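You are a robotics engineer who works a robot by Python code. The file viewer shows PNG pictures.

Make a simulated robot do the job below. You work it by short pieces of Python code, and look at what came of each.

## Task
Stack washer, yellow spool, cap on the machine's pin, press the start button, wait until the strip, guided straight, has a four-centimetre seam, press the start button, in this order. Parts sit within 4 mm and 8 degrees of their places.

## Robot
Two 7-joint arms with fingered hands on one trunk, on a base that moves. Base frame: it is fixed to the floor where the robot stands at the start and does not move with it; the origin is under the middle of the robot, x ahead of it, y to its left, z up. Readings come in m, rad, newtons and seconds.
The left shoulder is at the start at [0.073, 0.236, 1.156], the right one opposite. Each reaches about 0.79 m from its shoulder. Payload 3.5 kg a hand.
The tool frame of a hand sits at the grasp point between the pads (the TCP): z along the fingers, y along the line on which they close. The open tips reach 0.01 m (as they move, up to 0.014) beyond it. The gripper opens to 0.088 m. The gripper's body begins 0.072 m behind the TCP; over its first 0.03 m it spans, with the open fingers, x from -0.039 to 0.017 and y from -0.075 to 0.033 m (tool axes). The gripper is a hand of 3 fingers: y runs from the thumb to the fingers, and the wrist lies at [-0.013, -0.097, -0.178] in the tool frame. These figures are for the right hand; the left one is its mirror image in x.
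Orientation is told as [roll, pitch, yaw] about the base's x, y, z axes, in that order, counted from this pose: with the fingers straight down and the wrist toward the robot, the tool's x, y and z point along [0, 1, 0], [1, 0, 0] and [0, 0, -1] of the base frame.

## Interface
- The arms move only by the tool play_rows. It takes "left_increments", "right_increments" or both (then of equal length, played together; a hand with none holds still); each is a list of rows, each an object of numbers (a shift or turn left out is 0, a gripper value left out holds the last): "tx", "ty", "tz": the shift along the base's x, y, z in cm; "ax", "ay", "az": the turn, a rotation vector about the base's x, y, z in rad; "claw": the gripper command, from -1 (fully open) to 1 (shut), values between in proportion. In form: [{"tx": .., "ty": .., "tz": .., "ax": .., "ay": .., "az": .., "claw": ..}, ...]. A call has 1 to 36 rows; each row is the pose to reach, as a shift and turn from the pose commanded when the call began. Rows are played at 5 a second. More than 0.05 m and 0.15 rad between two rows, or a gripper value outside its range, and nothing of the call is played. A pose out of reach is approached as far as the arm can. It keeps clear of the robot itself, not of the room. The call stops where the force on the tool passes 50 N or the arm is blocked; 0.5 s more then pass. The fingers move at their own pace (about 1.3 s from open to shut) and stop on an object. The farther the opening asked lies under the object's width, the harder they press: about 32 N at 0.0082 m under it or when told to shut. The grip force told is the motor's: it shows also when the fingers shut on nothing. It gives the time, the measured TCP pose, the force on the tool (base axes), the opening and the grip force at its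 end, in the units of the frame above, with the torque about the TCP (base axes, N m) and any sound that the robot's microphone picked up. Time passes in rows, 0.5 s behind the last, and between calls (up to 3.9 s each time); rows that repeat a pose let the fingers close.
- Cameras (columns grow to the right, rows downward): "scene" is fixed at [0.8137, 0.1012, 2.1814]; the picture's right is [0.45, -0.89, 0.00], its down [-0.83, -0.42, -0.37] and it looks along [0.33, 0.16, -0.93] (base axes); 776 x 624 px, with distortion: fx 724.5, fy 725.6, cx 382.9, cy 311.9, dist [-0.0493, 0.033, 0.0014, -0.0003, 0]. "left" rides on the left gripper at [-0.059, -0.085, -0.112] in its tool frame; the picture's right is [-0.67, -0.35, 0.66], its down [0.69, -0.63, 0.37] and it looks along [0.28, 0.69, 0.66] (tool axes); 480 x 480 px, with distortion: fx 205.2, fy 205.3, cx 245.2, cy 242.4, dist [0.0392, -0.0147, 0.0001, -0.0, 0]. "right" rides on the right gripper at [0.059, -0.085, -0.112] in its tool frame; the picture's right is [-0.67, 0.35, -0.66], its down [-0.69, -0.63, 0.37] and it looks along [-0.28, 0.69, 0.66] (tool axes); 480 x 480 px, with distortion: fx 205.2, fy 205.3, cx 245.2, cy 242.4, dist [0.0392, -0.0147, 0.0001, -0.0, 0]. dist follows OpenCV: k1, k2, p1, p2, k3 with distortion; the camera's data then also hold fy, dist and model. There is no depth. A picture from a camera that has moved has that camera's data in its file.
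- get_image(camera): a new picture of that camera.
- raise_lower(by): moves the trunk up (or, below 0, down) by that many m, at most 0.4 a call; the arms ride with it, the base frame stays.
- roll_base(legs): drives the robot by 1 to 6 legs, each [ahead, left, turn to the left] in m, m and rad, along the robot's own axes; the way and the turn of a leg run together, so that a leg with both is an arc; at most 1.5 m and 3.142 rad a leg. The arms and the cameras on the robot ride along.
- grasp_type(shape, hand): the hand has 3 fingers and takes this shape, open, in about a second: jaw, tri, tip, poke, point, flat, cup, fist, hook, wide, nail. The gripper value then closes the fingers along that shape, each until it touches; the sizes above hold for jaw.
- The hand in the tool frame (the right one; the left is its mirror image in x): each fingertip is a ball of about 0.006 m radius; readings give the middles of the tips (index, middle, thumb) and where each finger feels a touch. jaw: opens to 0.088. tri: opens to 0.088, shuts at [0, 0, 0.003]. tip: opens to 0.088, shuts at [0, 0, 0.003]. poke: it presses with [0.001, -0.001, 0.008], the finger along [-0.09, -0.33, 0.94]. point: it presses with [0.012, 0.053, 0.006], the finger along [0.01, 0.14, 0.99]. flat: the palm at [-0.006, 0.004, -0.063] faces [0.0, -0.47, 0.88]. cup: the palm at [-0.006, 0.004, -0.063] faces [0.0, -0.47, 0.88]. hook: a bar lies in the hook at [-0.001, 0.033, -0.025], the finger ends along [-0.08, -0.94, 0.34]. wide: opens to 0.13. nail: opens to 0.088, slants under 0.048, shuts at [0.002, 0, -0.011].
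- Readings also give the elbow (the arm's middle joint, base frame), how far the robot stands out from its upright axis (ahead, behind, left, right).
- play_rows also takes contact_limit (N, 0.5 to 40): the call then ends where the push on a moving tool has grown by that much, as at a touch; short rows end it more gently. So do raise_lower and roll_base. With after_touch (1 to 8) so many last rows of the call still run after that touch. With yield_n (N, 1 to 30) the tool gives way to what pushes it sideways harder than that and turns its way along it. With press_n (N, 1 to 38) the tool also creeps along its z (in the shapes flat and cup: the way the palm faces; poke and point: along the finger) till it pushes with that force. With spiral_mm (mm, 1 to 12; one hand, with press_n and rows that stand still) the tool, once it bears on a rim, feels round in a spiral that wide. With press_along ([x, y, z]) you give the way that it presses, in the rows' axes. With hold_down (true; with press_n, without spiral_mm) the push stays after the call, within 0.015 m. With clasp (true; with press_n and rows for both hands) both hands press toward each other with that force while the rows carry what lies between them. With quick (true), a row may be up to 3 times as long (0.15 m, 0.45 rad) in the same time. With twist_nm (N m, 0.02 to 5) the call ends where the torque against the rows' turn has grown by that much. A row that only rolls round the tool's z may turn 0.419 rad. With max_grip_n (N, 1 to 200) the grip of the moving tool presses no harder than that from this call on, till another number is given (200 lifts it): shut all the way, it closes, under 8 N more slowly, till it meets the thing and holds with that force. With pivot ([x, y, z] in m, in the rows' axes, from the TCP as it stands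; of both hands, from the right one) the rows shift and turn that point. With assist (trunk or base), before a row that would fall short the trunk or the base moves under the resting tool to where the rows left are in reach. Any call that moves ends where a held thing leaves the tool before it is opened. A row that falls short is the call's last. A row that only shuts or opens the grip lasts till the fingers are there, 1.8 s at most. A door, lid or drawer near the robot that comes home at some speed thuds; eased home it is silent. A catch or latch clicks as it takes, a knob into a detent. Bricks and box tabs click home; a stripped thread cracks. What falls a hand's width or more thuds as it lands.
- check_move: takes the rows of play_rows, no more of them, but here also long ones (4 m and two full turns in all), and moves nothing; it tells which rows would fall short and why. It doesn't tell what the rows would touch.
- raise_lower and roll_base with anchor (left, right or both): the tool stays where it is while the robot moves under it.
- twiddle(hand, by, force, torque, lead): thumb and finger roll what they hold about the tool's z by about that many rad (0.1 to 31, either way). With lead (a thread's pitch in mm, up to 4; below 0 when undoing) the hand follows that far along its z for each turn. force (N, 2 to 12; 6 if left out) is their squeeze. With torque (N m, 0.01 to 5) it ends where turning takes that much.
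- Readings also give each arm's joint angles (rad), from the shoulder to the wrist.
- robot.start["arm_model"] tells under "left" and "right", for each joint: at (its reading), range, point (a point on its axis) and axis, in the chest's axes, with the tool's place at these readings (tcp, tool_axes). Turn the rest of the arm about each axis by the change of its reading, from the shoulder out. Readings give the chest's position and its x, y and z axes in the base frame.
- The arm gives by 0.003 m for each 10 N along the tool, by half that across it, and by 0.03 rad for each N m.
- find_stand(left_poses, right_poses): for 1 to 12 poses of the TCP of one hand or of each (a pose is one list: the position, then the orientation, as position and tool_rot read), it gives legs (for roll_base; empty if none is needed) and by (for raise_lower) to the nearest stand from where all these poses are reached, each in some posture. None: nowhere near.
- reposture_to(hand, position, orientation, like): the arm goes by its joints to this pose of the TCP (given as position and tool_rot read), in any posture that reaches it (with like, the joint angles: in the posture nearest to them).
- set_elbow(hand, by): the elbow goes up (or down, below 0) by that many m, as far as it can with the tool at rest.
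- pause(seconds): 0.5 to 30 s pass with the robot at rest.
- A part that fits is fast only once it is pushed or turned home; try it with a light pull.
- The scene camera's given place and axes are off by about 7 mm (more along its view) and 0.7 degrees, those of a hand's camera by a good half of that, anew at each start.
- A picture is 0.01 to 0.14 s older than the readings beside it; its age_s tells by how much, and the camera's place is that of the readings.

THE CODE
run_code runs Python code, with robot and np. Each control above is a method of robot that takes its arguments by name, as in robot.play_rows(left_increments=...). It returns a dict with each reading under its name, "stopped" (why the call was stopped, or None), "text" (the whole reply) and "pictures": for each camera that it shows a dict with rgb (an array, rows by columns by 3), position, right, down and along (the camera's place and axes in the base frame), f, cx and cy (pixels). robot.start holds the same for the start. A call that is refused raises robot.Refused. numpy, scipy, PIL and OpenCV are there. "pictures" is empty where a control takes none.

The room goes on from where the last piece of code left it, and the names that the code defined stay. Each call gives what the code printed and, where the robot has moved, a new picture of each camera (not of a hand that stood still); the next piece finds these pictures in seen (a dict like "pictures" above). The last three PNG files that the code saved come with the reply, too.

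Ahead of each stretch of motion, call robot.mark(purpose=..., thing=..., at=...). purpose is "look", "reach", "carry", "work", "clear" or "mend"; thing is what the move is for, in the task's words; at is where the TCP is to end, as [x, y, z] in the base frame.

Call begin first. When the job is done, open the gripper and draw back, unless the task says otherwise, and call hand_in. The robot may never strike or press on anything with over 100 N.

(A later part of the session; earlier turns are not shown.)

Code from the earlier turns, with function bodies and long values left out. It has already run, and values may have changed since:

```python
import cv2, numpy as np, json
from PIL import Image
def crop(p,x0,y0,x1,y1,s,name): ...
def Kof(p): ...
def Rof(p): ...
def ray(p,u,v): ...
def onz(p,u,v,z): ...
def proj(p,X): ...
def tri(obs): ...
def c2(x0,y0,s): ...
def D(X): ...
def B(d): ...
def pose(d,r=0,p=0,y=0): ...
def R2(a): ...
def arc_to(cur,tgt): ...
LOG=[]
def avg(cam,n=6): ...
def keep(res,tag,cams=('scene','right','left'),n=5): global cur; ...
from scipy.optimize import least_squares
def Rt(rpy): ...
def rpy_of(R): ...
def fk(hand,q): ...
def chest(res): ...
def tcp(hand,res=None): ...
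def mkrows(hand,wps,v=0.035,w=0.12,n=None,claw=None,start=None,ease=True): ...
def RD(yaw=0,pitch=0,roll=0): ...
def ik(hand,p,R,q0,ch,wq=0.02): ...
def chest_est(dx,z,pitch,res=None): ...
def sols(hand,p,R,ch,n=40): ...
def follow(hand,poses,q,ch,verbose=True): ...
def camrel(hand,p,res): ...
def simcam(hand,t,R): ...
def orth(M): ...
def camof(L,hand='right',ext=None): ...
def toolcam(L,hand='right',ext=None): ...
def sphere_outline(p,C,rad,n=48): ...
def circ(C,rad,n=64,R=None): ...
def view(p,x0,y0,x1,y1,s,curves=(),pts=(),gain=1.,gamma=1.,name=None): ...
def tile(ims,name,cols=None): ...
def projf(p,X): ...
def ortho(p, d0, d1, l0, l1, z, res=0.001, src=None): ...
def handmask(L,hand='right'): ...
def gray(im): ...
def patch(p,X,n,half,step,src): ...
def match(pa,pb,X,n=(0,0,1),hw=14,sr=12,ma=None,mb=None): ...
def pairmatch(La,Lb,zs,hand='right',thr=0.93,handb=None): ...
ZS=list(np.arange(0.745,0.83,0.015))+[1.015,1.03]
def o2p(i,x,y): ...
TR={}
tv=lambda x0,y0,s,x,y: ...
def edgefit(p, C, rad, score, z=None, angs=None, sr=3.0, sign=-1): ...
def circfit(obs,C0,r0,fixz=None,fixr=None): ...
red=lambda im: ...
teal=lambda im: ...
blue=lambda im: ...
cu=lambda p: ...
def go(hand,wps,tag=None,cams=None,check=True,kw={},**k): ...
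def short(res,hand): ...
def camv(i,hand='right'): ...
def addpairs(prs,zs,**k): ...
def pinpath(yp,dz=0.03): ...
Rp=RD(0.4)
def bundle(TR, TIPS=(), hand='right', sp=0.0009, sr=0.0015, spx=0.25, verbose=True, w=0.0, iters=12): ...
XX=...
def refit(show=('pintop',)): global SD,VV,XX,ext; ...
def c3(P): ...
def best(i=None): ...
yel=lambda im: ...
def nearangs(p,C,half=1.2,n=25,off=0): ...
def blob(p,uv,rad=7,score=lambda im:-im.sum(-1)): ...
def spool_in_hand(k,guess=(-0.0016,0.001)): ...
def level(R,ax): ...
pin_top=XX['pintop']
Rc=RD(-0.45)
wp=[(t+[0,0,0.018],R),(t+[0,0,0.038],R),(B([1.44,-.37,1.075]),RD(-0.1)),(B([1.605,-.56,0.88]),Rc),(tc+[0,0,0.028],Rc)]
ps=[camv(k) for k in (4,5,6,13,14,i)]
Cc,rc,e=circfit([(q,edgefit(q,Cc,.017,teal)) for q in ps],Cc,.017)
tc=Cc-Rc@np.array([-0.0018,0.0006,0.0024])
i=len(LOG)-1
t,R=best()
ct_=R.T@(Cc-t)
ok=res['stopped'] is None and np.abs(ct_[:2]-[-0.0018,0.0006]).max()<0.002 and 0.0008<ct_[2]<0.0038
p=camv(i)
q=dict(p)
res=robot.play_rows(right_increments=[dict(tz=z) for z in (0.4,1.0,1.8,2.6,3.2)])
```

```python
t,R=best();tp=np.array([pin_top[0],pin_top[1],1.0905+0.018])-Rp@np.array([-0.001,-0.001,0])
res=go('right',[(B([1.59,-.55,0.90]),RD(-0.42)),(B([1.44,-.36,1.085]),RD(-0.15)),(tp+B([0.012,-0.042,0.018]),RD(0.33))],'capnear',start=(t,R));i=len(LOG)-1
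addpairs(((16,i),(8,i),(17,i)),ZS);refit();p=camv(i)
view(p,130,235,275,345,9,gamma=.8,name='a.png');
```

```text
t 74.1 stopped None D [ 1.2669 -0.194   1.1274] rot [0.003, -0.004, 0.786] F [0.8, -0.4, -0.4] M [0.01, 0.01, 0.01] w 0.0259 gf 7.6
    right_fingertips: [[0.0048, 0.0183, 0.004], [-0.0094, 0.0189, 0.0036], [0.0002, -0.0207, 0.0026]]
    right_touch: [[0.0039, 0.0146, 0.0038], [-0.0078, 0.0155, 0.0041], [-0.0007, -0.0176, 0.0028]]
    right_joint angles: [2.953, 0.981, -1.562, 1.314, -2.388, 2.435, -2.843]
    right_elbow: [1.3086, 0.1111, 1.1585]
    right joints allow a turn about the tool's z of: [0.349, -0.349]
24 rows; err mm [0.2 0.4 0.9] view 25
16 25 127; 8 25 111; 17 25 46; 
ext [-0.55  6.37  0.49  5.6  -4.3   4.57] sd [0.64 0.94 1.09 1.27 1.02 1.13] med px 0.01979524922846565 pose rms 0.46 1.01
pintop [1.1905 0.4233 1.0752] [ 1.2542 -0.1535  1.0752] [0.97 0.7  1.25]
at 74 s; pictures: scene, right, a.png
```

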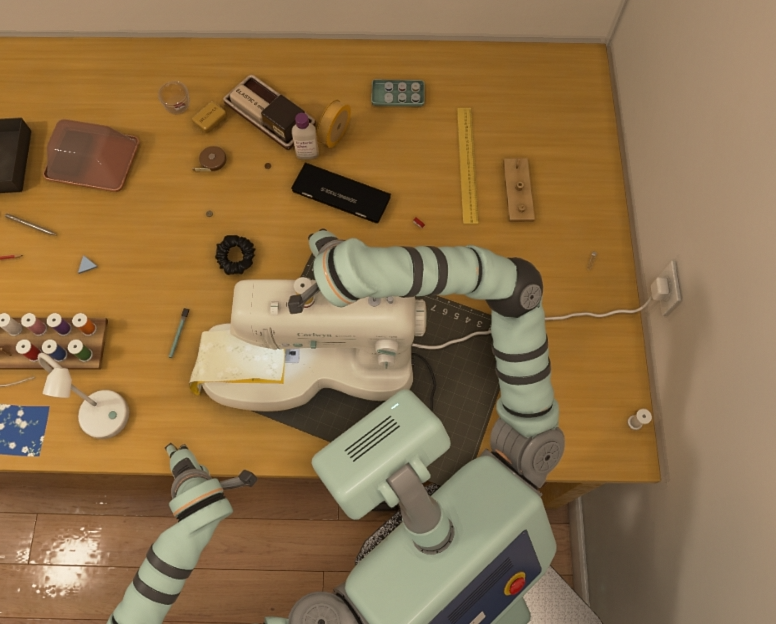

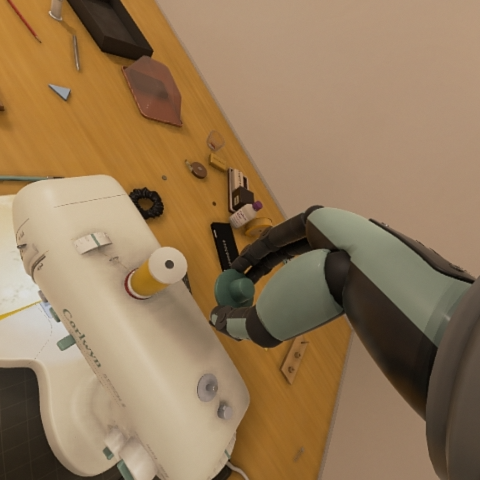

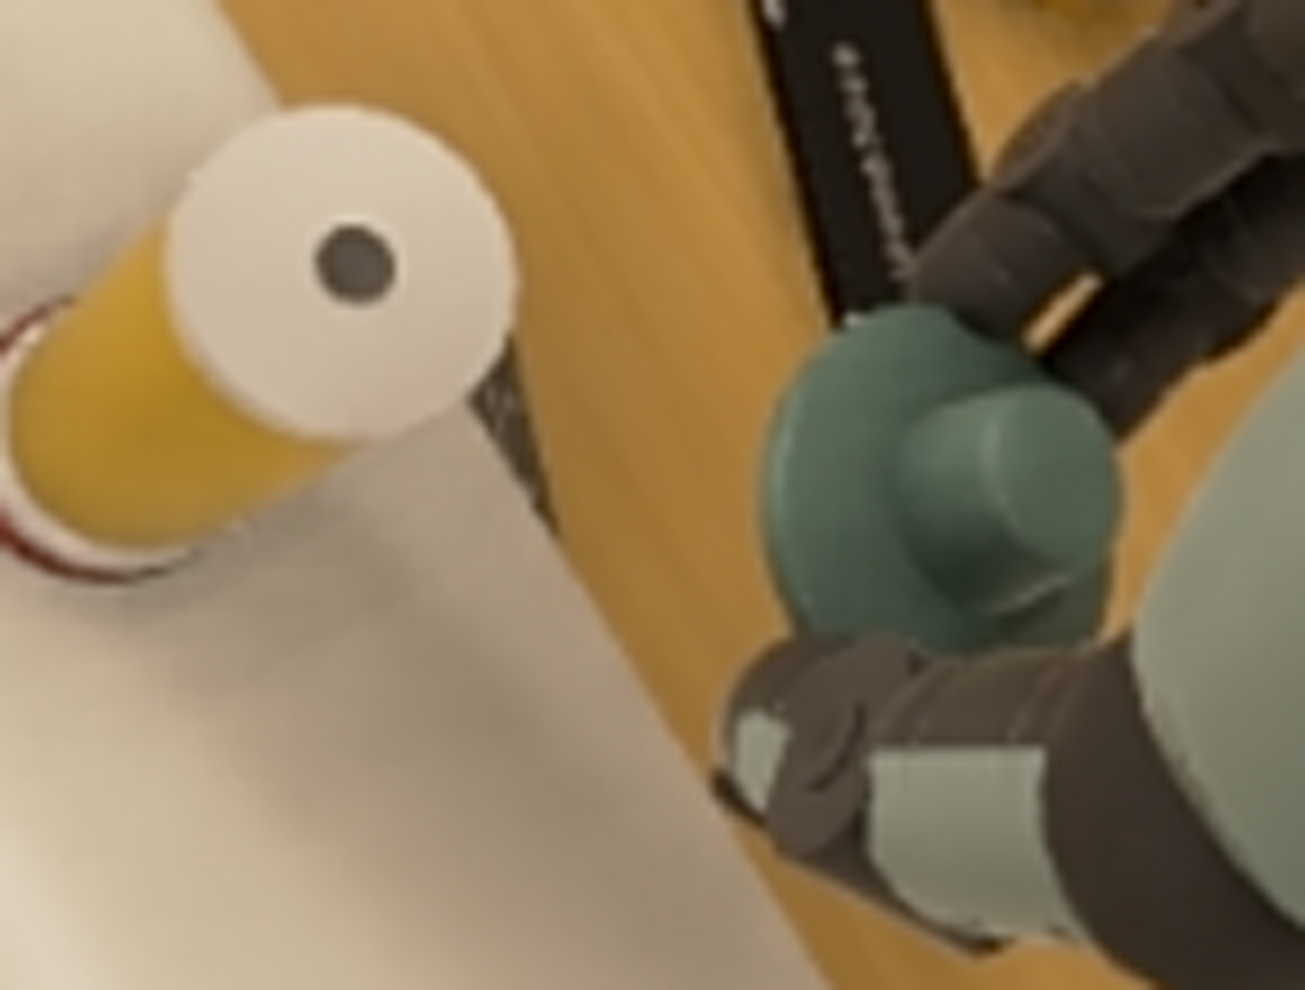

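```python
def frame(ax):
    ax=ax/np.linalg.norm(ax);u=np.cross([0,1,0],ax);u/=np.linalg.norm(u);return u,np.cross(ax,u),ax
def ringpts(p,C,up,rad,dz,side,half,off=0,n=21):
    u,v,w=frame(up);c=C+w*dz;d=p['position']-c;a0=np.arctan2(d@v,d@u)+(0 if side=='near' else np.pi)+off
    a_=a0+np.linspace(-half,half,n);f=lambda a:projf(p,c+rad*(np.outer(np.cos(a),u)+np.outer(np.sin(a),v)))
    q=f(a_);tg=f(a_+.01)-f(a_-.01);nn=np.c_[tg[:,1],-tg[:,0]];nn/=np.linalg.norm(nn,axis=1)[:,None];nn*=np.sign(((q-projf(p,c))*nn).sum(1))[:,None]
    return q,nn
tealn=lambda im:(im[...,1]-im[...,0])/(im[...,1]+im[...,0]+10)*200
def findpts(p,q,nn,kind,sr=2.0):
    im=p['rgb'].astype(np.float32);im=cv2.GaussianBlur(teal(im) if kind=='edge' else im[...,1],(0,0),0.5);s=np.arange(-sr,sr+.01,.1);out=[]
    for a_,n_ in zip(q,nn):
        uv=(a_+s[:,None]*n_).astype(np.float32);v=cv2.remap(im,uv[None,:,0],uv[None,:,1],cv2.INTER_CUBIC)[0]
        from scipy.ndimage import gaussian_filter1d as gf
        g=-gf(v,3,order=1,mode='nearest') if kind=='edge' else -gf(v,6,order=2,mode='nearest');k=g.argmax()
        ok=3<k<len(s)-4 and (g[k]>0.7 if kind=='edge' else g[k]>0.02)
        out.append(uv[k] if ok else [np.nan,np.nan])
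    return np.array(out)
FE=[('edge','near',1.0,0.0),('edge','far',0.5,0.0),('ridge','near',0.9,0.0),('ridge','near',0.8,0)]
shape0=np.array([[.017,-.0015],[.0068,.0135],[.0066,.0135],[.0166,.0013]])
views=[camv(k) for k in (5,6,14,21,22)]
def collect(p,C,up,shape,sr=2.0): return [findpts(p,*ringpts(p,C,up,*shape[j],*FE[j][1:]),FE[j][0],sr) for j in range(len(FE))]
def resid(p,C,up,shape,obs):
    o=[]
    for j in range(len(FE)):
        q,nn=ringpts(p,C,up,*shape[j],*FE[j][1:]);e=((obs[j]-q)*nn).sum(1);o.append(e[~np.isnan(e)])
    return np.concatenate(o)
shape=shape0.copy();up0=np.array([0,0,1.]);Cq=Cc.copy()
for it in range(3):
    obs=[collect(p,Cq,up0,shape) for p in views]
    s=least_squares(lambda x:np.concatenate([resid(p,Cq,up0,x.reshape(-1,2),o) for p,o in zip(views,obs)]+[(x-shape0.ravel())*200]),shape.ravel(),loss='cauchy',f_scale=.3,x_scale=1e-3);shape=s.x.reshape(-1,2)
print(shape*1e3,np.median(np.abs(s.fun)))
def cap_in_hand(k,C0,up,z0,show=None):
    p=toolcam(LOG[k]);x=np.r_[C0,up[:2]/-up[2]]
    for it in range(4):
        ob=collect(p,x[:3],np.r_[x[3:],-1],shape,2.5 if it==0 else 1.5)
        s=least_squares(lambda x:np.r_[resid(p,x[:3],np.r_[x[3:],-1],shape,ob),(x[2]-z0)/0.0005],x,loss='cauchy',f_scale=.3,x_scale=[1e-3]*3+[.05]*2);x=s.x
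    up=np.r_[x[3:],-1];up/=np.linalg.norm(up);print(k,'C',x[:3]*1e3,'tilt',np.degrees(x[3:]),'e',np.median(np.abs(s.fun)).round(2),'stem tip',(x[:3]-up*.014)*1e3)
    im=view(p,200,260,265,320,8,[ringpts(p,x[:3],up,*shape[j],*FE[j][1:])[0] for j in range(len(FE))],gamma=.7)
    return x[:3],up,im
ims=[]
for k,C0,z0 in ((22,[-.0014,.0012,.0023],.0023),(24,[-.001,-.0008,.003],.0028),(25,[-.001,-.0008,.003],.0028),(25,[-.001,-.0008,.003],.0036)):
    Ck,upk,im=cap_in_hand(k,np.array(C0),np.array([0,0,-1.]),z0);ims.append(im)
tile(ims,'a.png',2)
p=camv(25);uv,ax=blob(p,[169,264],8);print(uv,ax);TR['bore2']={25:uv}
q=camv(20);TR['bore2'][20]=blob(q,[251.8,285.5],8)[0];refit(('bore2','pintop'))
```

```text
[[16.4994 -1.676 ]
 [ 9.2717 10.8206]
 [ 6.2794 12.9411]
 [16.2754  0.7337]] 0.3027867177784638
22 C [-1.2961  1.2951  2.3437] tilt [2.615  2.4696] e 0.19 stem tip [-1.9338  0.6929 16.3162]
24 C [-1.3362 -0.4016  2.8237] tilt [0.3743 0.574 ] e 0.11 stem tip [-1.4277 -0.5418 16.8227]
25 C [-1.7523 -0.5521  2.8229] tilt [1.8227 3.3568] e 0.11 stem tip [-2.1967 -1.3705 16.7919]
25 C [-1.7536 -0.2865  3.14  ] tilt [1.1116 2.8995] e 0.16 stem tip [-2.0248 -0.9939 17.1195]
[168.9592 264.0714] [8.9521 9.7378]
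ext [-0.55  6.36  0.48  5.61 -4.3   4.57] sd [0.64 0.94 1.09 1.27 1.02 1.13] med px 0.01974532093325365 pose rms 0.46 1.01
bore2 [1.1908 0.4233 1.0906] [ 1.2545 -0.1536  1.0906] [1.07 0.71 1.37]
pintop [1.1905 0.4233 1.0752] [ 1.2541 -0.1535  1.0752] [0.97 0.7  1.25]
at 74 s; pictures: a.png
```

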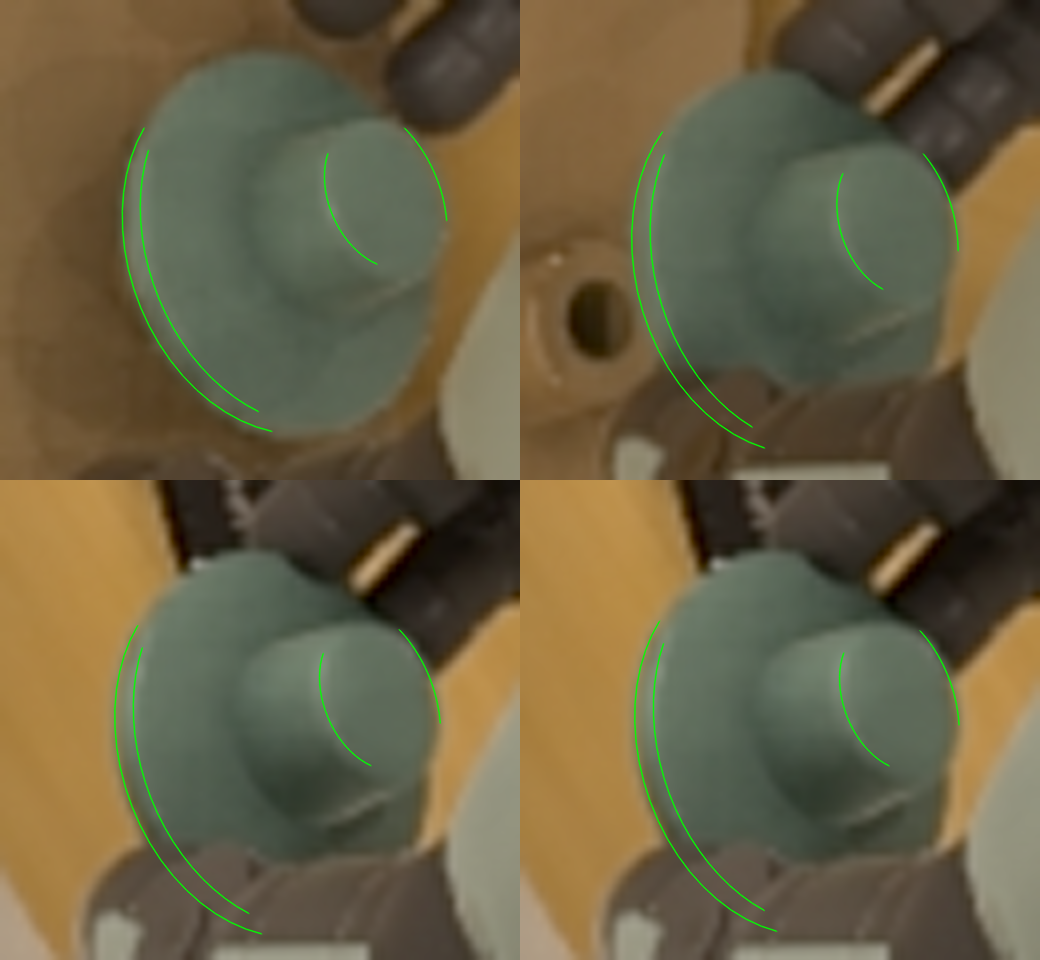

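```python
Ck=np.array([-0.0014,-0.0006,0.003]);axc=np.array([np.radians(1.8),np.radians(2.3),1]);axc/=np.linalg.norm(axc)
Kt=Ck+axc*0.014;Rq=level(Rp,axc);bore=XX['bore2']
res=go('right',[(bore-Rq@Kt+[0,0,0.007],Rq)],'capabove',v=0.02,start=best());i=len(LOG)-1
addpairs(((25,i),(17,i),(18,i)),ZS);refit(('bore2',));p=camv(i);t,R=best();bore=XX['bore2']
print('bore - tip mm',(bore-(t+R@Kt))*1e3,'axis',R@axc)
view(p,160,255,275,345,10,[projf(p,circ(bore,.0037)),projf(p,circ(bore,.0147)),projf(p,circ(t+R@Kt,.0027))],gamma=.8,name='a.png');
```

```text
t 75.3 stopped None D [ 1.2546 -0.1512  1.1149] rot [-0.035, 0.038, 0.865] F [0.0, 0.3, 0.6] M [-0.01, 0.02, 0.01] w 0.0259 gf 7.0
    right_fingertips: [[0.0048, 0.0183, 0.004], [-0.0094, 0.0189, 0.0036], [0.0, -0.0207, 0.0029]]
    right_touch: [[0.0044, 0.0152, 0.005], [-0.0075, 0.0146, 0.0037], [-0.0007, -0.0169, 0.0036]]
    right_joint angles: [2.902, 0.848, -1.55, 1.176, -2.34, 2.381, -2.89]
    right_elbow: [1.2788, 0.1419, 1.1593]
    right joints allow a turn about the tool's z of: [0.524, -0.349]
4 rows; err mm [-0.3  0.8  0.3] view 26
25 26 63; 17 26 121; 18 26 71; 
ext [-0.55  6.42  0.54  5.64 -4.16  4.56] sd [0.64 0.93 1.09 1.27 1.01 1.12] med px 0.02059007090261389 pose rms 0.46 1.08
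bore2 [1.191  0.4234 1.0905] [ 1.2546 -0.1537  1.0905] [1.06 0.7  1.36]
bore - tip mm [ 0.8304 -0.1545 -6.8006] axis [ 0.0057 -0.0027 -1.    ]
at 75 s; pictures: scene, right, a.png
```

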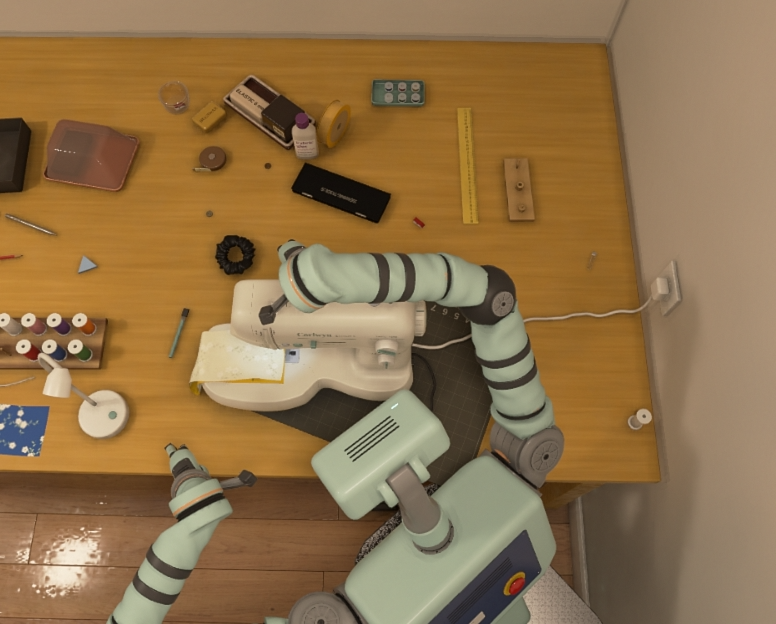

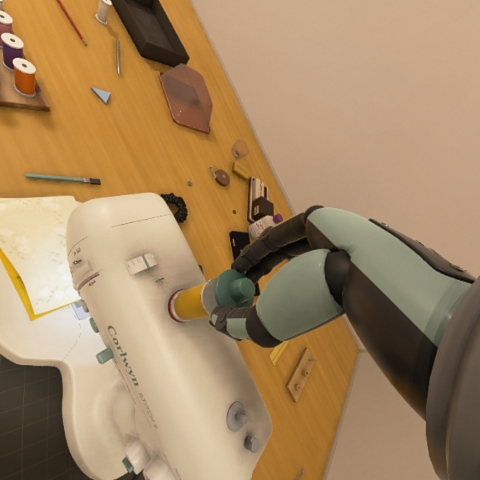

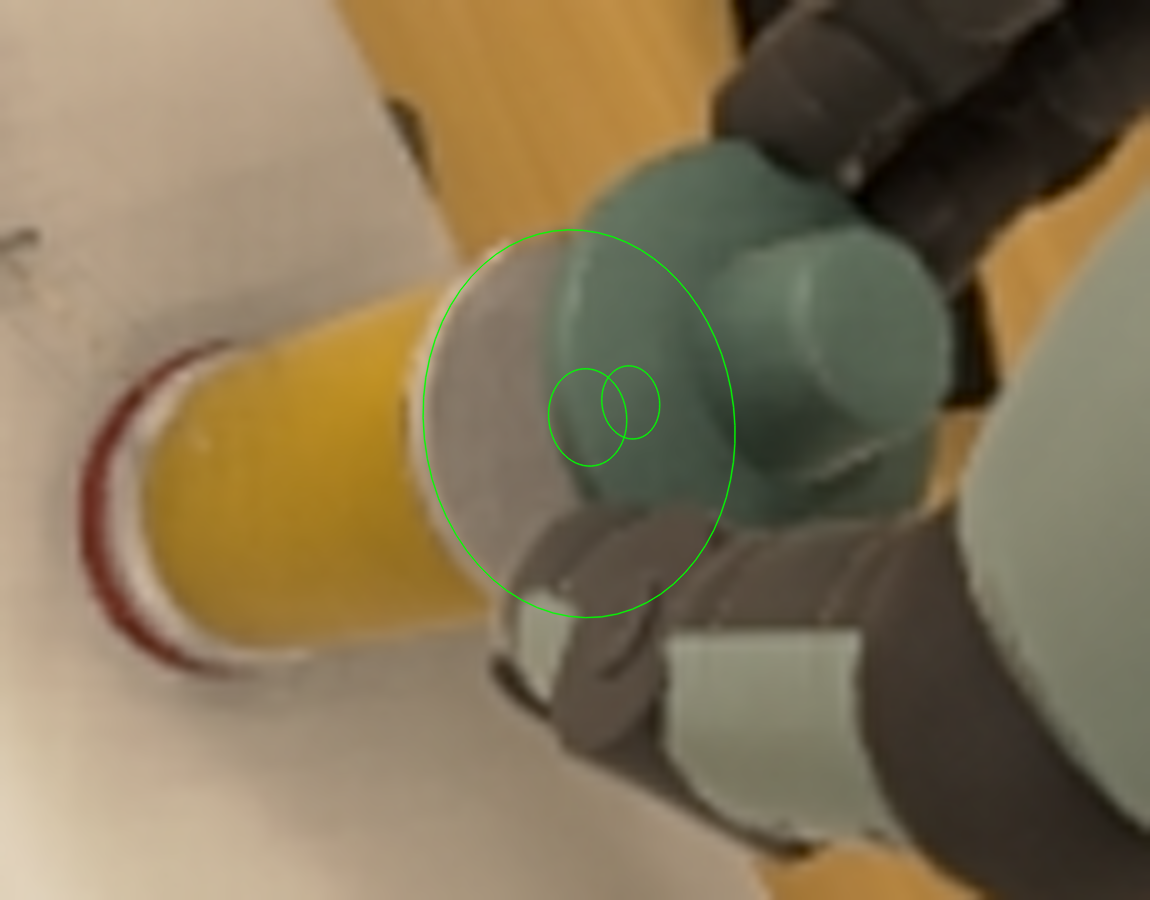

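```python
d=(bore-(t+R@Kt))*100
rows=[{k:float(v) for k,v in dict(tx=d[0],ty=d[1],tz=d[2]+z).items()} for z in (0.45,0.25,0.1,-0.05,-0.2,-0.4,-0.65,-0.9,-1.1,-1.25,-1.4,-1.55)]
res=robot.play_rows(right_increments=rows,contact_limit=2.5);keep(res,'capon',('right','scene'));short(res,'right')
i=len(LOG)-1;addpairs(((26,i),(19,i),(10,i)),ZS);refit(('bore2',));p=camv(i);t,R=best();bore=XX['bore2']
print('bore - tip mm',(bore-(t+R@Kt))*1e3,'disc mid',D(t+R@Ck))
tile([view(LOG[k]['pics']['right'],175,255,270,340,8,gamma=.8) for k in (26,i)],'a.png')
```

```text
t 77.4 stopped stopped in row 8 (right hand): the force on the tool changed by as much as was asked; the commanded pose now lies on the row's line, as far along as the tool got D [ 1.2554 -0.1528  1.1033] rot [-0.037, 0.036, 0.866] F [-1.0, 0.5, 0.5] M [0.0, -0.02, 0.01] w 0.0264 gf 8.0
    right_fingertips: [[0.0051, 0.0178, 0.0025], [-0.0094, 0.0189, 0.0036], [0.0, -0.0207, 0.0029]]
    right_touch: [[0.0037, 0.0156, 0.0027], [-0.0073, 0.0145, 0.0038], [-0.0015, -0.0169, 0.0021]]
    right_joint angles: [2.882, 0.874, -1.536, 1.236, -2.34, 2.367, -2.847]
    right_elbow: [1.288, 0.1422, 1.1505]
    right joints allow a turn about the tool's z of: [0.524, -0.349]
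    stopped in row 8 (right hand): the force on the tool changed by as much as was asked; the commanded pose now lies on the row's line, as far along as the tool got
26 27 116; 19 27 103; 10 27 108; 
ext [-0.54  6.41  0.51  5.63 -4.21  4.58] sd [0.64 0.93 1.09 1.26 1.01 1.12] med px 0.020829328416098747 pose rms 0.45 1.05
bore2 [1.191  0.4234 1.0905] [ 1.2546 -0.1537  1.0905] [1.06 0.7  1.35]
bore - tip mm [-1.2702  0.8726  4.264 ] disc mid [ 1.2553 -0.155   1.1002]
at 77 s; pictures: scene, right, a.png
```

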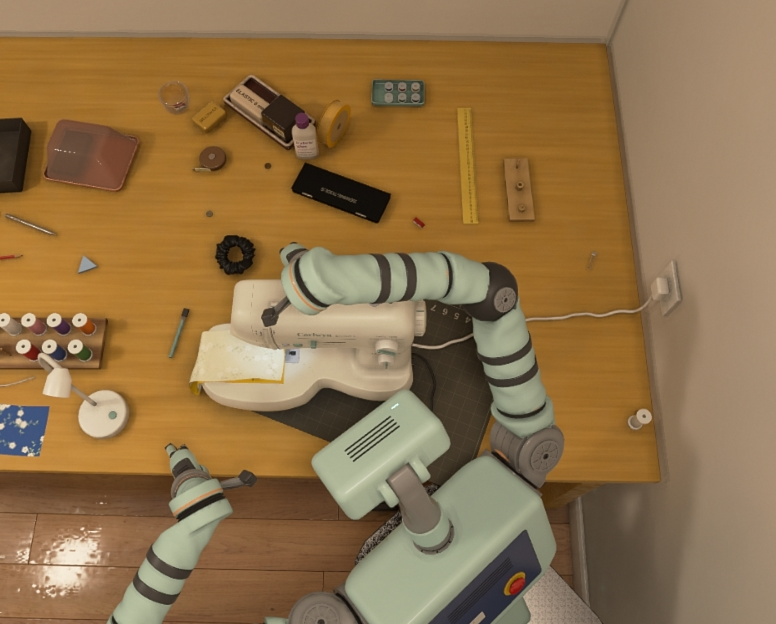

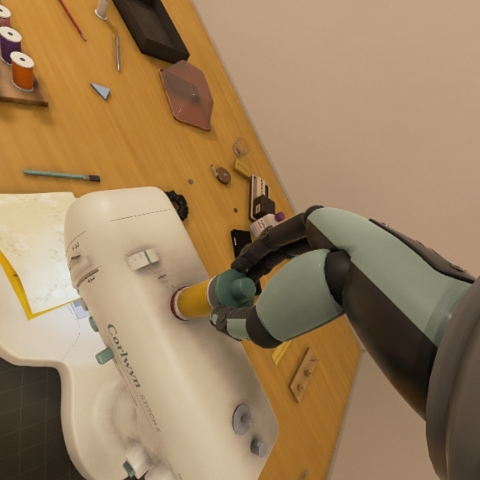

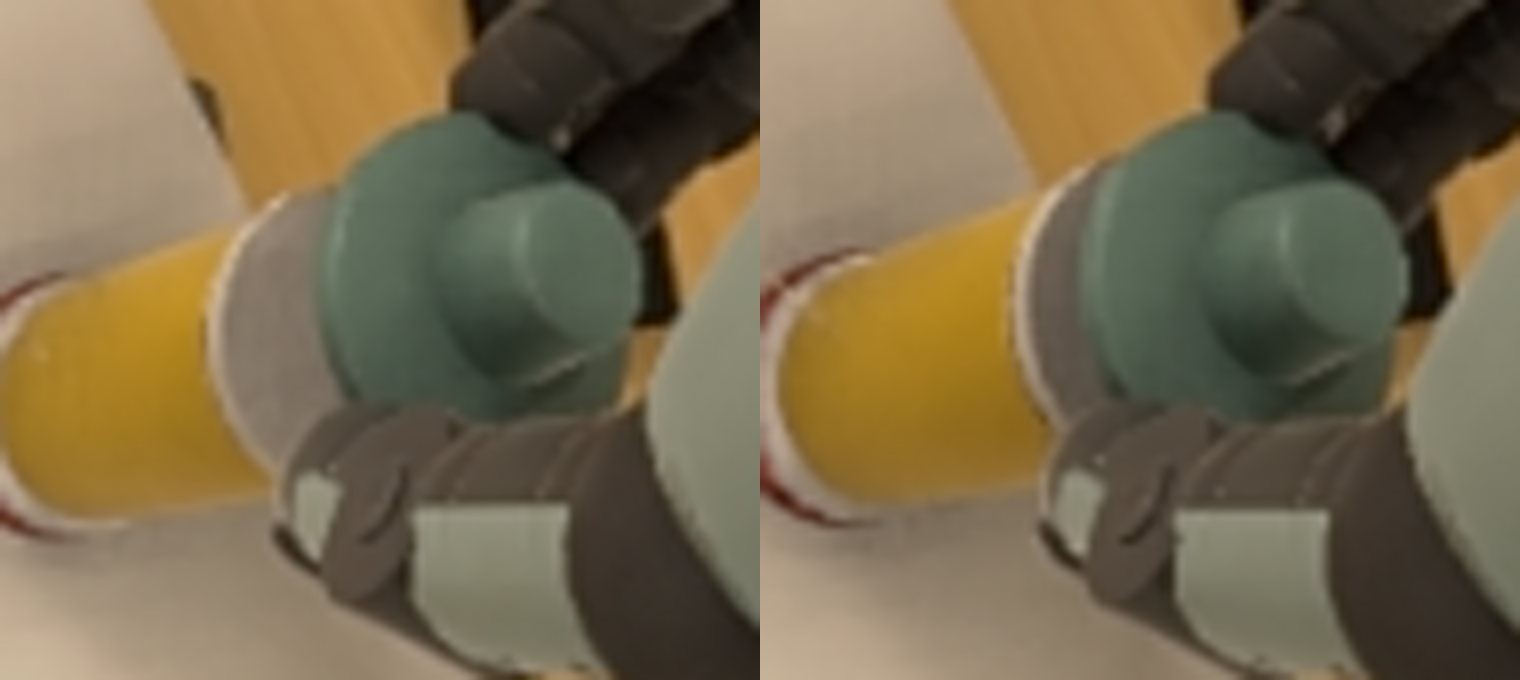

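```python
def shift2(A,Bm,x0,y0,x1,y1,sr=4):
    s=8;a_=cv2.resize(A[y0:y1,x0:x1].astype(np.float32),None,fx=s,fy=s,interpolation=cv2.INTER_CUBIC);b_=cv2.resize(Bm[y0-sr:y1+sr,x0-sr:x1+sr].astype(np.float32),None,fx=s,fy=s,interpolation=cv2.INTER_CUBIC)
    c=cv2.matchTemplate(b_,a_,cv2.TM_CCOEFF_NORMED);_,mx,_,(i_,j_)=cv2.minMaxLoc(c);return np.array([i_/s-sr,j_/s-sr]),round(mx,3)
im=lambda k:LOG[k]['pics']['right']['rgb']
for a_,b_ in ((25,26),(26,27)):
    print(a_,b_,'knob',shift2(im(a_),im(b_),236,276,256,300),'base',shift2(im(a_),im(b_),226,278,238,304),'discTop',shift2(im(a_),im(b_),222,267,236,277),'thumb',shift2(im(a_),im(b_),222,312,248,330))
for k in (25,26,27): cap_in_hand(k,np.array([-.001,-.0008,.003]),np.array([0,0,-1.]),0.0028 if k<27 else 0.002)
p=camv(27);print([ (k,D(circfit([(camv(k),edgefit(camv(k),bore-[0,0,.0028],.0147,lambda im:-yel(im),angs=nearangs(camv(k),bore,0.7,off=0)))],bore-[0,0,.0028],.0147,fixz=bore[2]-.0028,fixr=.0147)[0])) for k in (25,26,27)])
view(p,175,255,270,340,11,[projf(p,circ(bore,.0147)),projf(p,circ(bore,.0037)),projf(p,circ(t+R@(Ck+axc*.0095),.0027))],gamma=.8,name='a.png');
```

```text
25 26 knob (array([-1.125, -0.375]), 0.806) base (array([ 0.375, -0.125]), 0.994) discTop (array([4., 3.]), 0.133) thumb (array([0., 0.]), 0.998)
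26 27 knob (array([ 0.75 , -0.375]), 0.986) base (array([ 0.625, -0.25 ]), 0.992) discTop (array([-0.125,  0.   ]), 0.995) thumb (array([0.125, 0.5  ]), 0.993)
25 C [-1.6376 -0.4042  2.8288] tilt [1.4515 2.9675] e 0.11 stem tip [-1.9917 -1.1281 16.8056]
26 C [-1.6736 -0.5701  2.8053] tilt [0.996  3.2173] e 0.14 stem tip [-1.9165 -1.3549 16.7812]
27 C [-1.5969  0.2585  1.9953] tilt [2.4607 0.8334] e 0.1 stem tip [-2.1975  0.055  15.9809]
[(25, array([ 1.2548, -0.1537,  1.0877])), (26, array([ 1.2549, -0.1538,  1.0877])), (27, array([ 1.2551, -0.1539,  1.0877]))]
at 77 s; pictures: a.png
```

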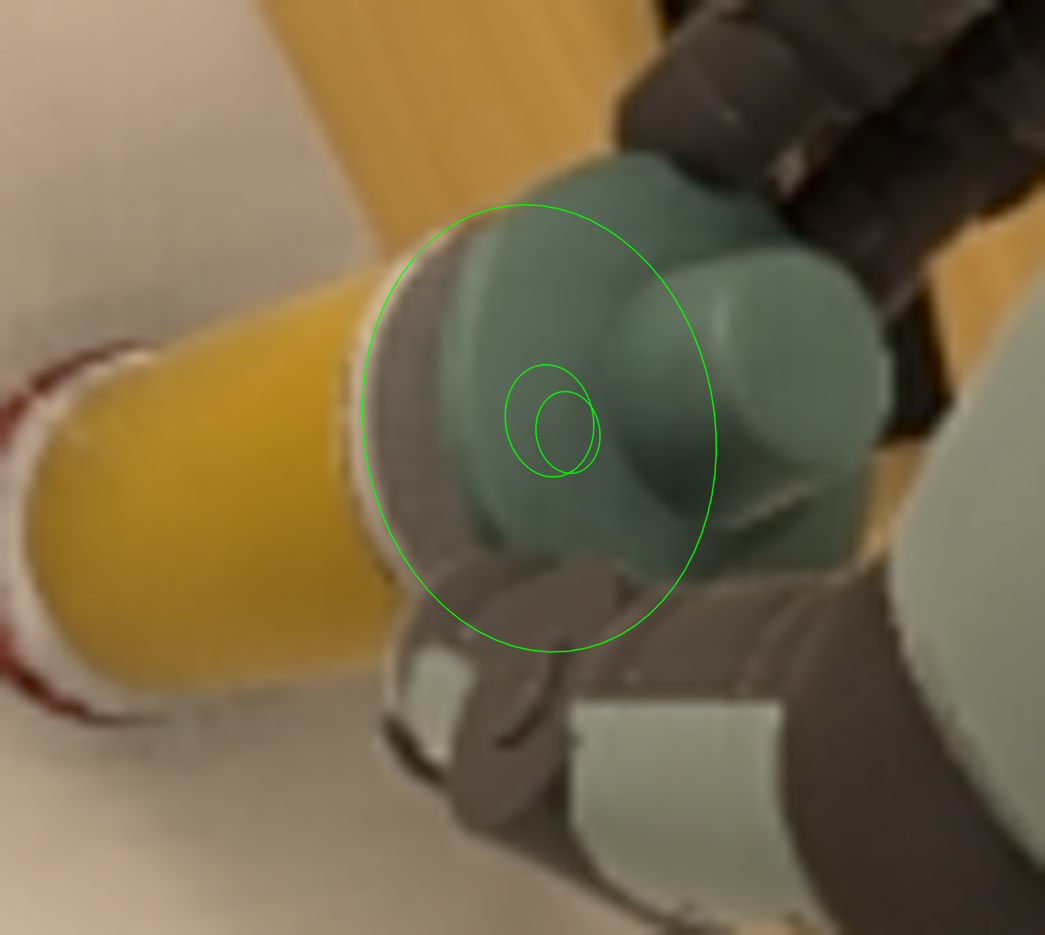

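```python
Ck=np.array([-0.0015,-0.0004,0.0024]);Kt=Ck+axc*0.010
d=(bore+B([0.0003,-0.0001,0])-(t+R@Kt))*100;print(d*10)
res=robot.play_rows(right_increments=[dict(tx=float(d[0]*.4),ty=float(d[1]*.4),tz=0.12),dict(tx=float(d[0]),ty=float(d[1]),tz=0.12)]);keep(res,'capshift',('right','scene'));short(res,'right')
i=len(LOG)-1;addpairs(((27,i),(26,i),(19,i)),ZS);refit(('bore2',));p=camv(i);t,R=best();bore=XX['bore2']
print('bore - tip mm',(bore-(t+R@Kt))*1e3,'disc mid',D(t+R@Ck))
print('knob',shift2(im(27),im(i),236,276,256,300),'base',shift2(im(27),im(i),226,278,238,304))
view(p,175,255,270,340,11,[projf(p,circ(bore,.0147)),projf(p,circ(bore,.0037)),projf(p,circ(t+R@Kt,.0027))],gamma=.8,name='a.png');
```

```text
[-1.1361  0.7971 -0.3315]
t 78.1 stopped None D [ 1.2547 -0.1506  1.1043] rot [-0.035, 0.046, 0.865] F [-0.6, 0.1, -0.4] M [0.0, -0.02, 0.0] w 0.0264 gf 7.1
    right_fingertips: [[0.0059, 0.0183, 0.0027], [-0.0094, 0.0189, 0.0036], [0.0, -0.0207, 0.0029]]
    right_touch: [[0.0055, 0.0155, 0.0045], [-0.0085, 0.0143, 0.0049], [-0.0014, -0.0168, 0.002]]
    right_joint angles: [2.882, 0.864, -1.538, 1.215, -2.335, 2.37, -2.855]
    right_elbow: [1.2847, 0.1449, 1.1498]
    right joints allow a turn about the tool's z of: [0.524, -0.349]
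27 28 146; 26 28 102; 19 28 91; 
ext [-0.54  6.42  0.57  5.61 -4.12  4.68] sd [0.64 0.93 1.08 1.26 1.   1.12] med px 0.0212688925220732 pose rms 0.47 1.05
bore2 [1.191  0.4235 1.0903] [ 1.2547 -0.1536  1.0903] [1.06 0.69 1.35]
bore - tip mm [-0.6949 -0.1773 -1.2146] disc mid [ 1.2555 -0.1537  1.1015]
knob (array([-0.25 ,  0.125]), 0.985) base (array([-0.125,  0.125]), 0.993)
at 78 s; pictures: scene, a.png
```

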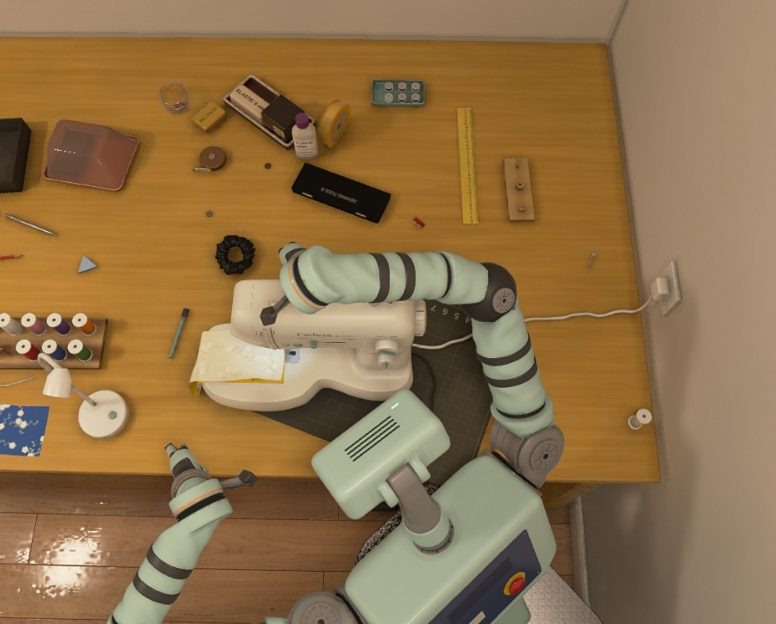

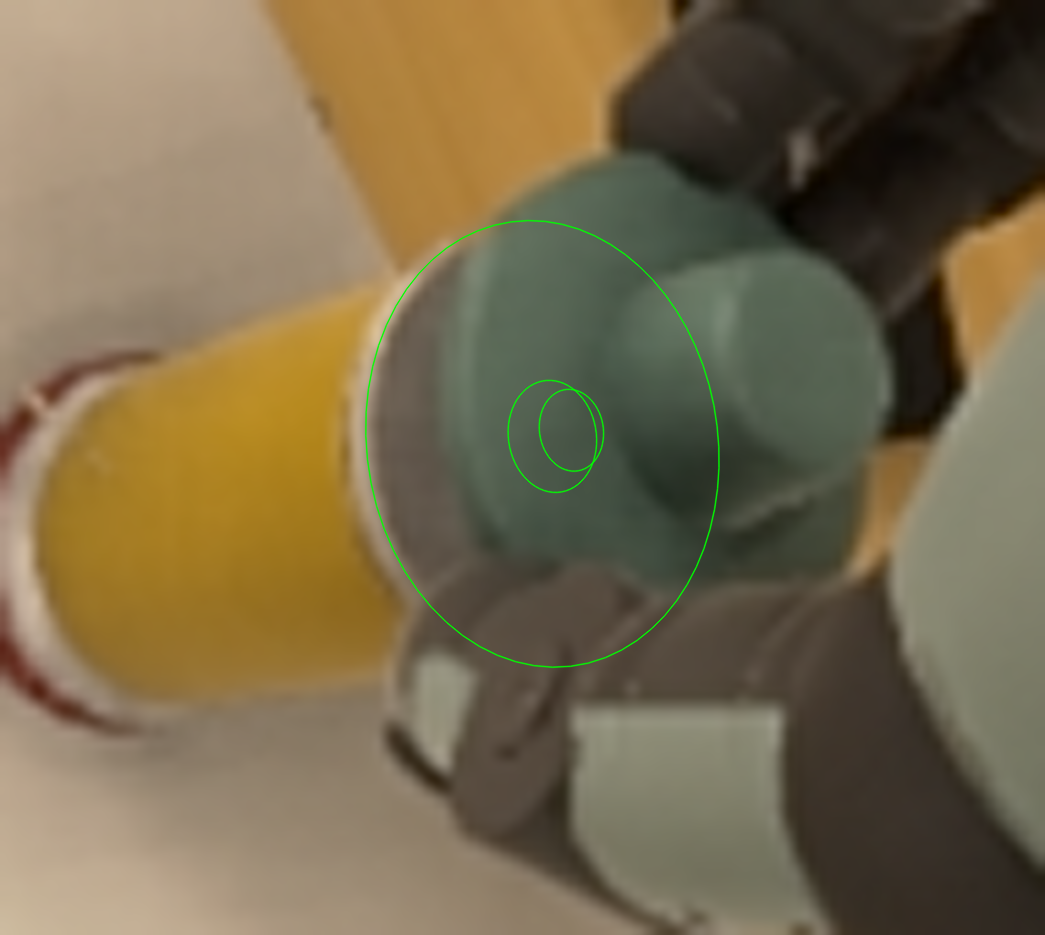

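```python
rows=[dict(tx=-0.035,ty=0.005,tz=-z) for z in (0.05,0.15,0.28,0.45,0.65,0.85,1.0,1.15,1.3)]
res=robot.play_rows(right_increments=rows,contact_limit=2.5);keep(res,'capon2',('right','scene'));short(res,'right')
i=len(LOG)-1;addpairs(((28,i),(19,i),(10,i)),ZS);refit(('bore2',));p=camv(i);t,R=best();bore=XX['bore2']
print('bore - tip mm',(bore-(t+R@Kt))*1e3,'disc mid',D(t+R@Ck))
print('knob',shift2(im(28),im(i),236,276,256,300),'base',shift2(im(28),im(i),226,278,238,304))
view(p,175,255,270,340,11,gamma=.8,name='a.png');
```

```text
t 80.4 stopped None D [ 1.2541 -0.1494  1.0901] rot [-0.035, 0.046, 0.865] F [-1.2, -0.2, 1.0] M [0.0, 0.02, 0.02] w 0.0259 gf 7.9
    right_fingertips: [[0.0047, 0.016, 0.0027], [-0.0096, 0.0174, 0.0034], [0.0004, -0.0194, 0.0017]]
    right_touch: [[0.0031, 0.0135, 0.0024], [-0.0085, 0.0128, 0.0024], [0.0012, -0.0133, 0.0018]]
    right_joint angles: [2.855, 0.883, -1.52, 1.271, -2.334, 2.353, -2.808]
    right_elbow: [1.2898, 0.1462, 1.1455]
    right joints allow a turn about the tool's z of: [0.524, -0.524]
28 29 88; 19 29 105; 10 29 115; 
ext [-0.56  6.44  0.61  5.63 -4.06  4.73] sd [0.64 0.93 1.08 1.26 1.   1.11] med px 0.021993887266489764 pose rms 0.47 1.04
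bore2 [1.1911 0.4236 1.0901] [ 1.2548 -0.1536  1.0901] [1.05 0.69 1.34]
bore - tip mm [ 0.7907 -1.2266 10.9061] disc mid [ 1.2547 -0.1521  1.0892]
knob (array([ 4., -4.]), 0.529) base (array([1.625, 3.625]), 0.798)
at 80 s; pictures: scene, right, a.png
```

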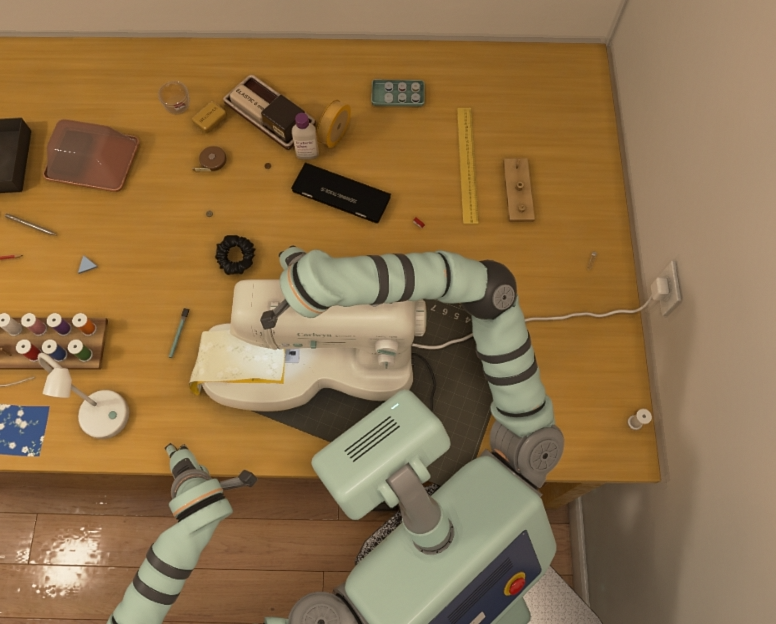

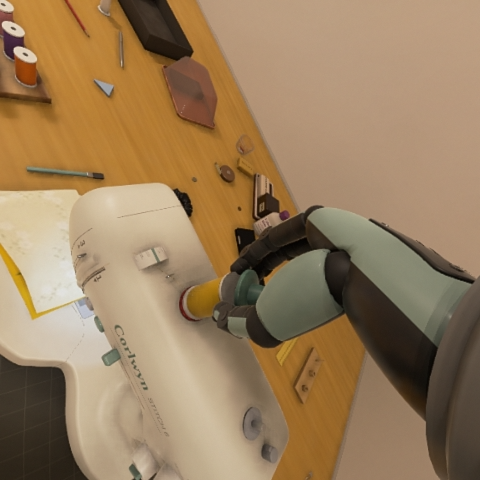

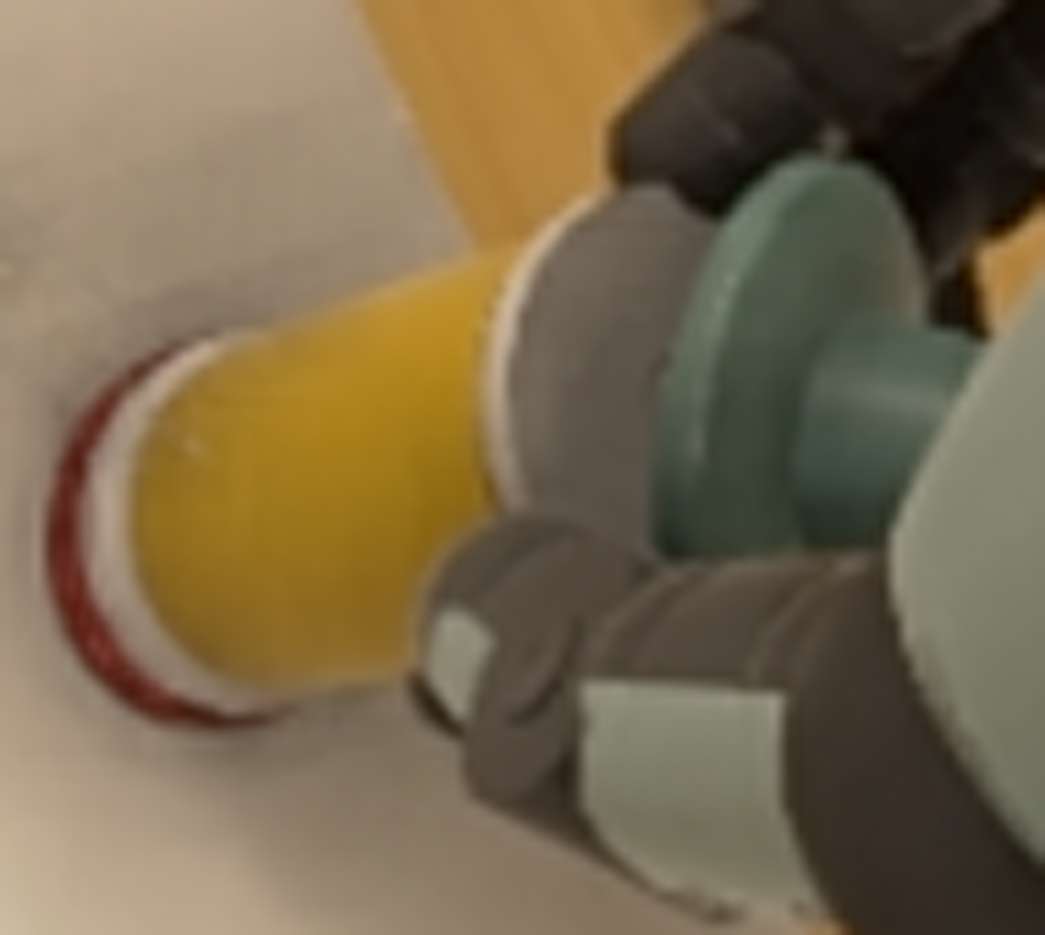

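```python
q=avg('right',16);LOG[-1]['pics']['right']=q;p=camv(29)
view(p,215,255,280,325,15,gamma=.55,name='a.png')
Lq=avg('left',4);Sq=avg('scene',2)
print('left cam sees cap at',projf(Lq,bore),'scene',projf(Sq,bore))
view(Sq,260,235,350,325,10,name='b.png');Image.fromarray(Lq['rgb']).save('c.png')
print(cur['text'])
```

```text
right pos spread [0. 0. 0.] img sd 5.094308655134706
left pos spread [0. 0. 0.] img sd 5.151700669509329
scene pos spread [0. 0. 0.] img sd 0.4051041804343995
left cam sees cap at [ 13409.0385 -56236.1575] scene [310.2192 284.3573]
time: 80.4
left_position: [0.8655, 0.4733, 0.9048]
left_tool_rot: [-0.003, 0.0, 1.187]
left_ft_force: [0.1, 0.1, -0.2]
left_moment: [-0.02, 0.01, -0.02]
left_grip_width: 0.0878
left_grasp_force: 0.0
left_shape: jaw
left_fingertips: [[-0.0043, 0.049, 0.002], [0.0092, 0.0496, 0.0033], [0.0005, -0.05, 0.0008]]
left_joint angles: [1.943, 1.635, -0.78, 2.3, 2.182, -1.957, 1.808]
left_elbow: [0.5422, 0.3783, 0.9951]
right_position: [1.1886, 0.427, 1.0901]
right_tool_rot: [-0.035, 0.046, 0.865]
right_ft_force: [-1.2, -0.2, 1.0]
right_moment: [0.0, 0.02, 0.02]
right_grip_width: 0.0259
right_grasp_force: 7.9
right_shape: jaw
right_fingertips: [[0.0047, 0.016, 0.0027], [-0.0096, 0.0174, 0.0034], [0.0004, -0.0194, 0.0017]]
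right_touch: [[0.0031, 0.0135, 0.0024], [-0.0085, 0.0128, 0.0024], [0.0012, -0.0133, 0.0018]]
right_joint angles: [2.855, 0.883, -1.52, 1.271, -2.334, 2.353, -2.808]
right_elbow: [1.2898, 0.1462, 1.1455]
right joints allow a turn about the tool's z of: [0.524, -0.524]
trunk travel left (down, up): [-0.024, 0.43]
robot x, y, heading: [0.8832, -0.0884, 1.184]
stands out: [0.637, 0.256, 0.555, 0.353]
chest position: [0.9293, 0.0191, 0.9136]
chest axes: [[0.3314, 0.8184, -0.4694], [-0.9271, 0.3749, -0.001], [0.1752, 0.4355, 0.883]]
at 80 s; pictures: a.png, b.png, c.png
```

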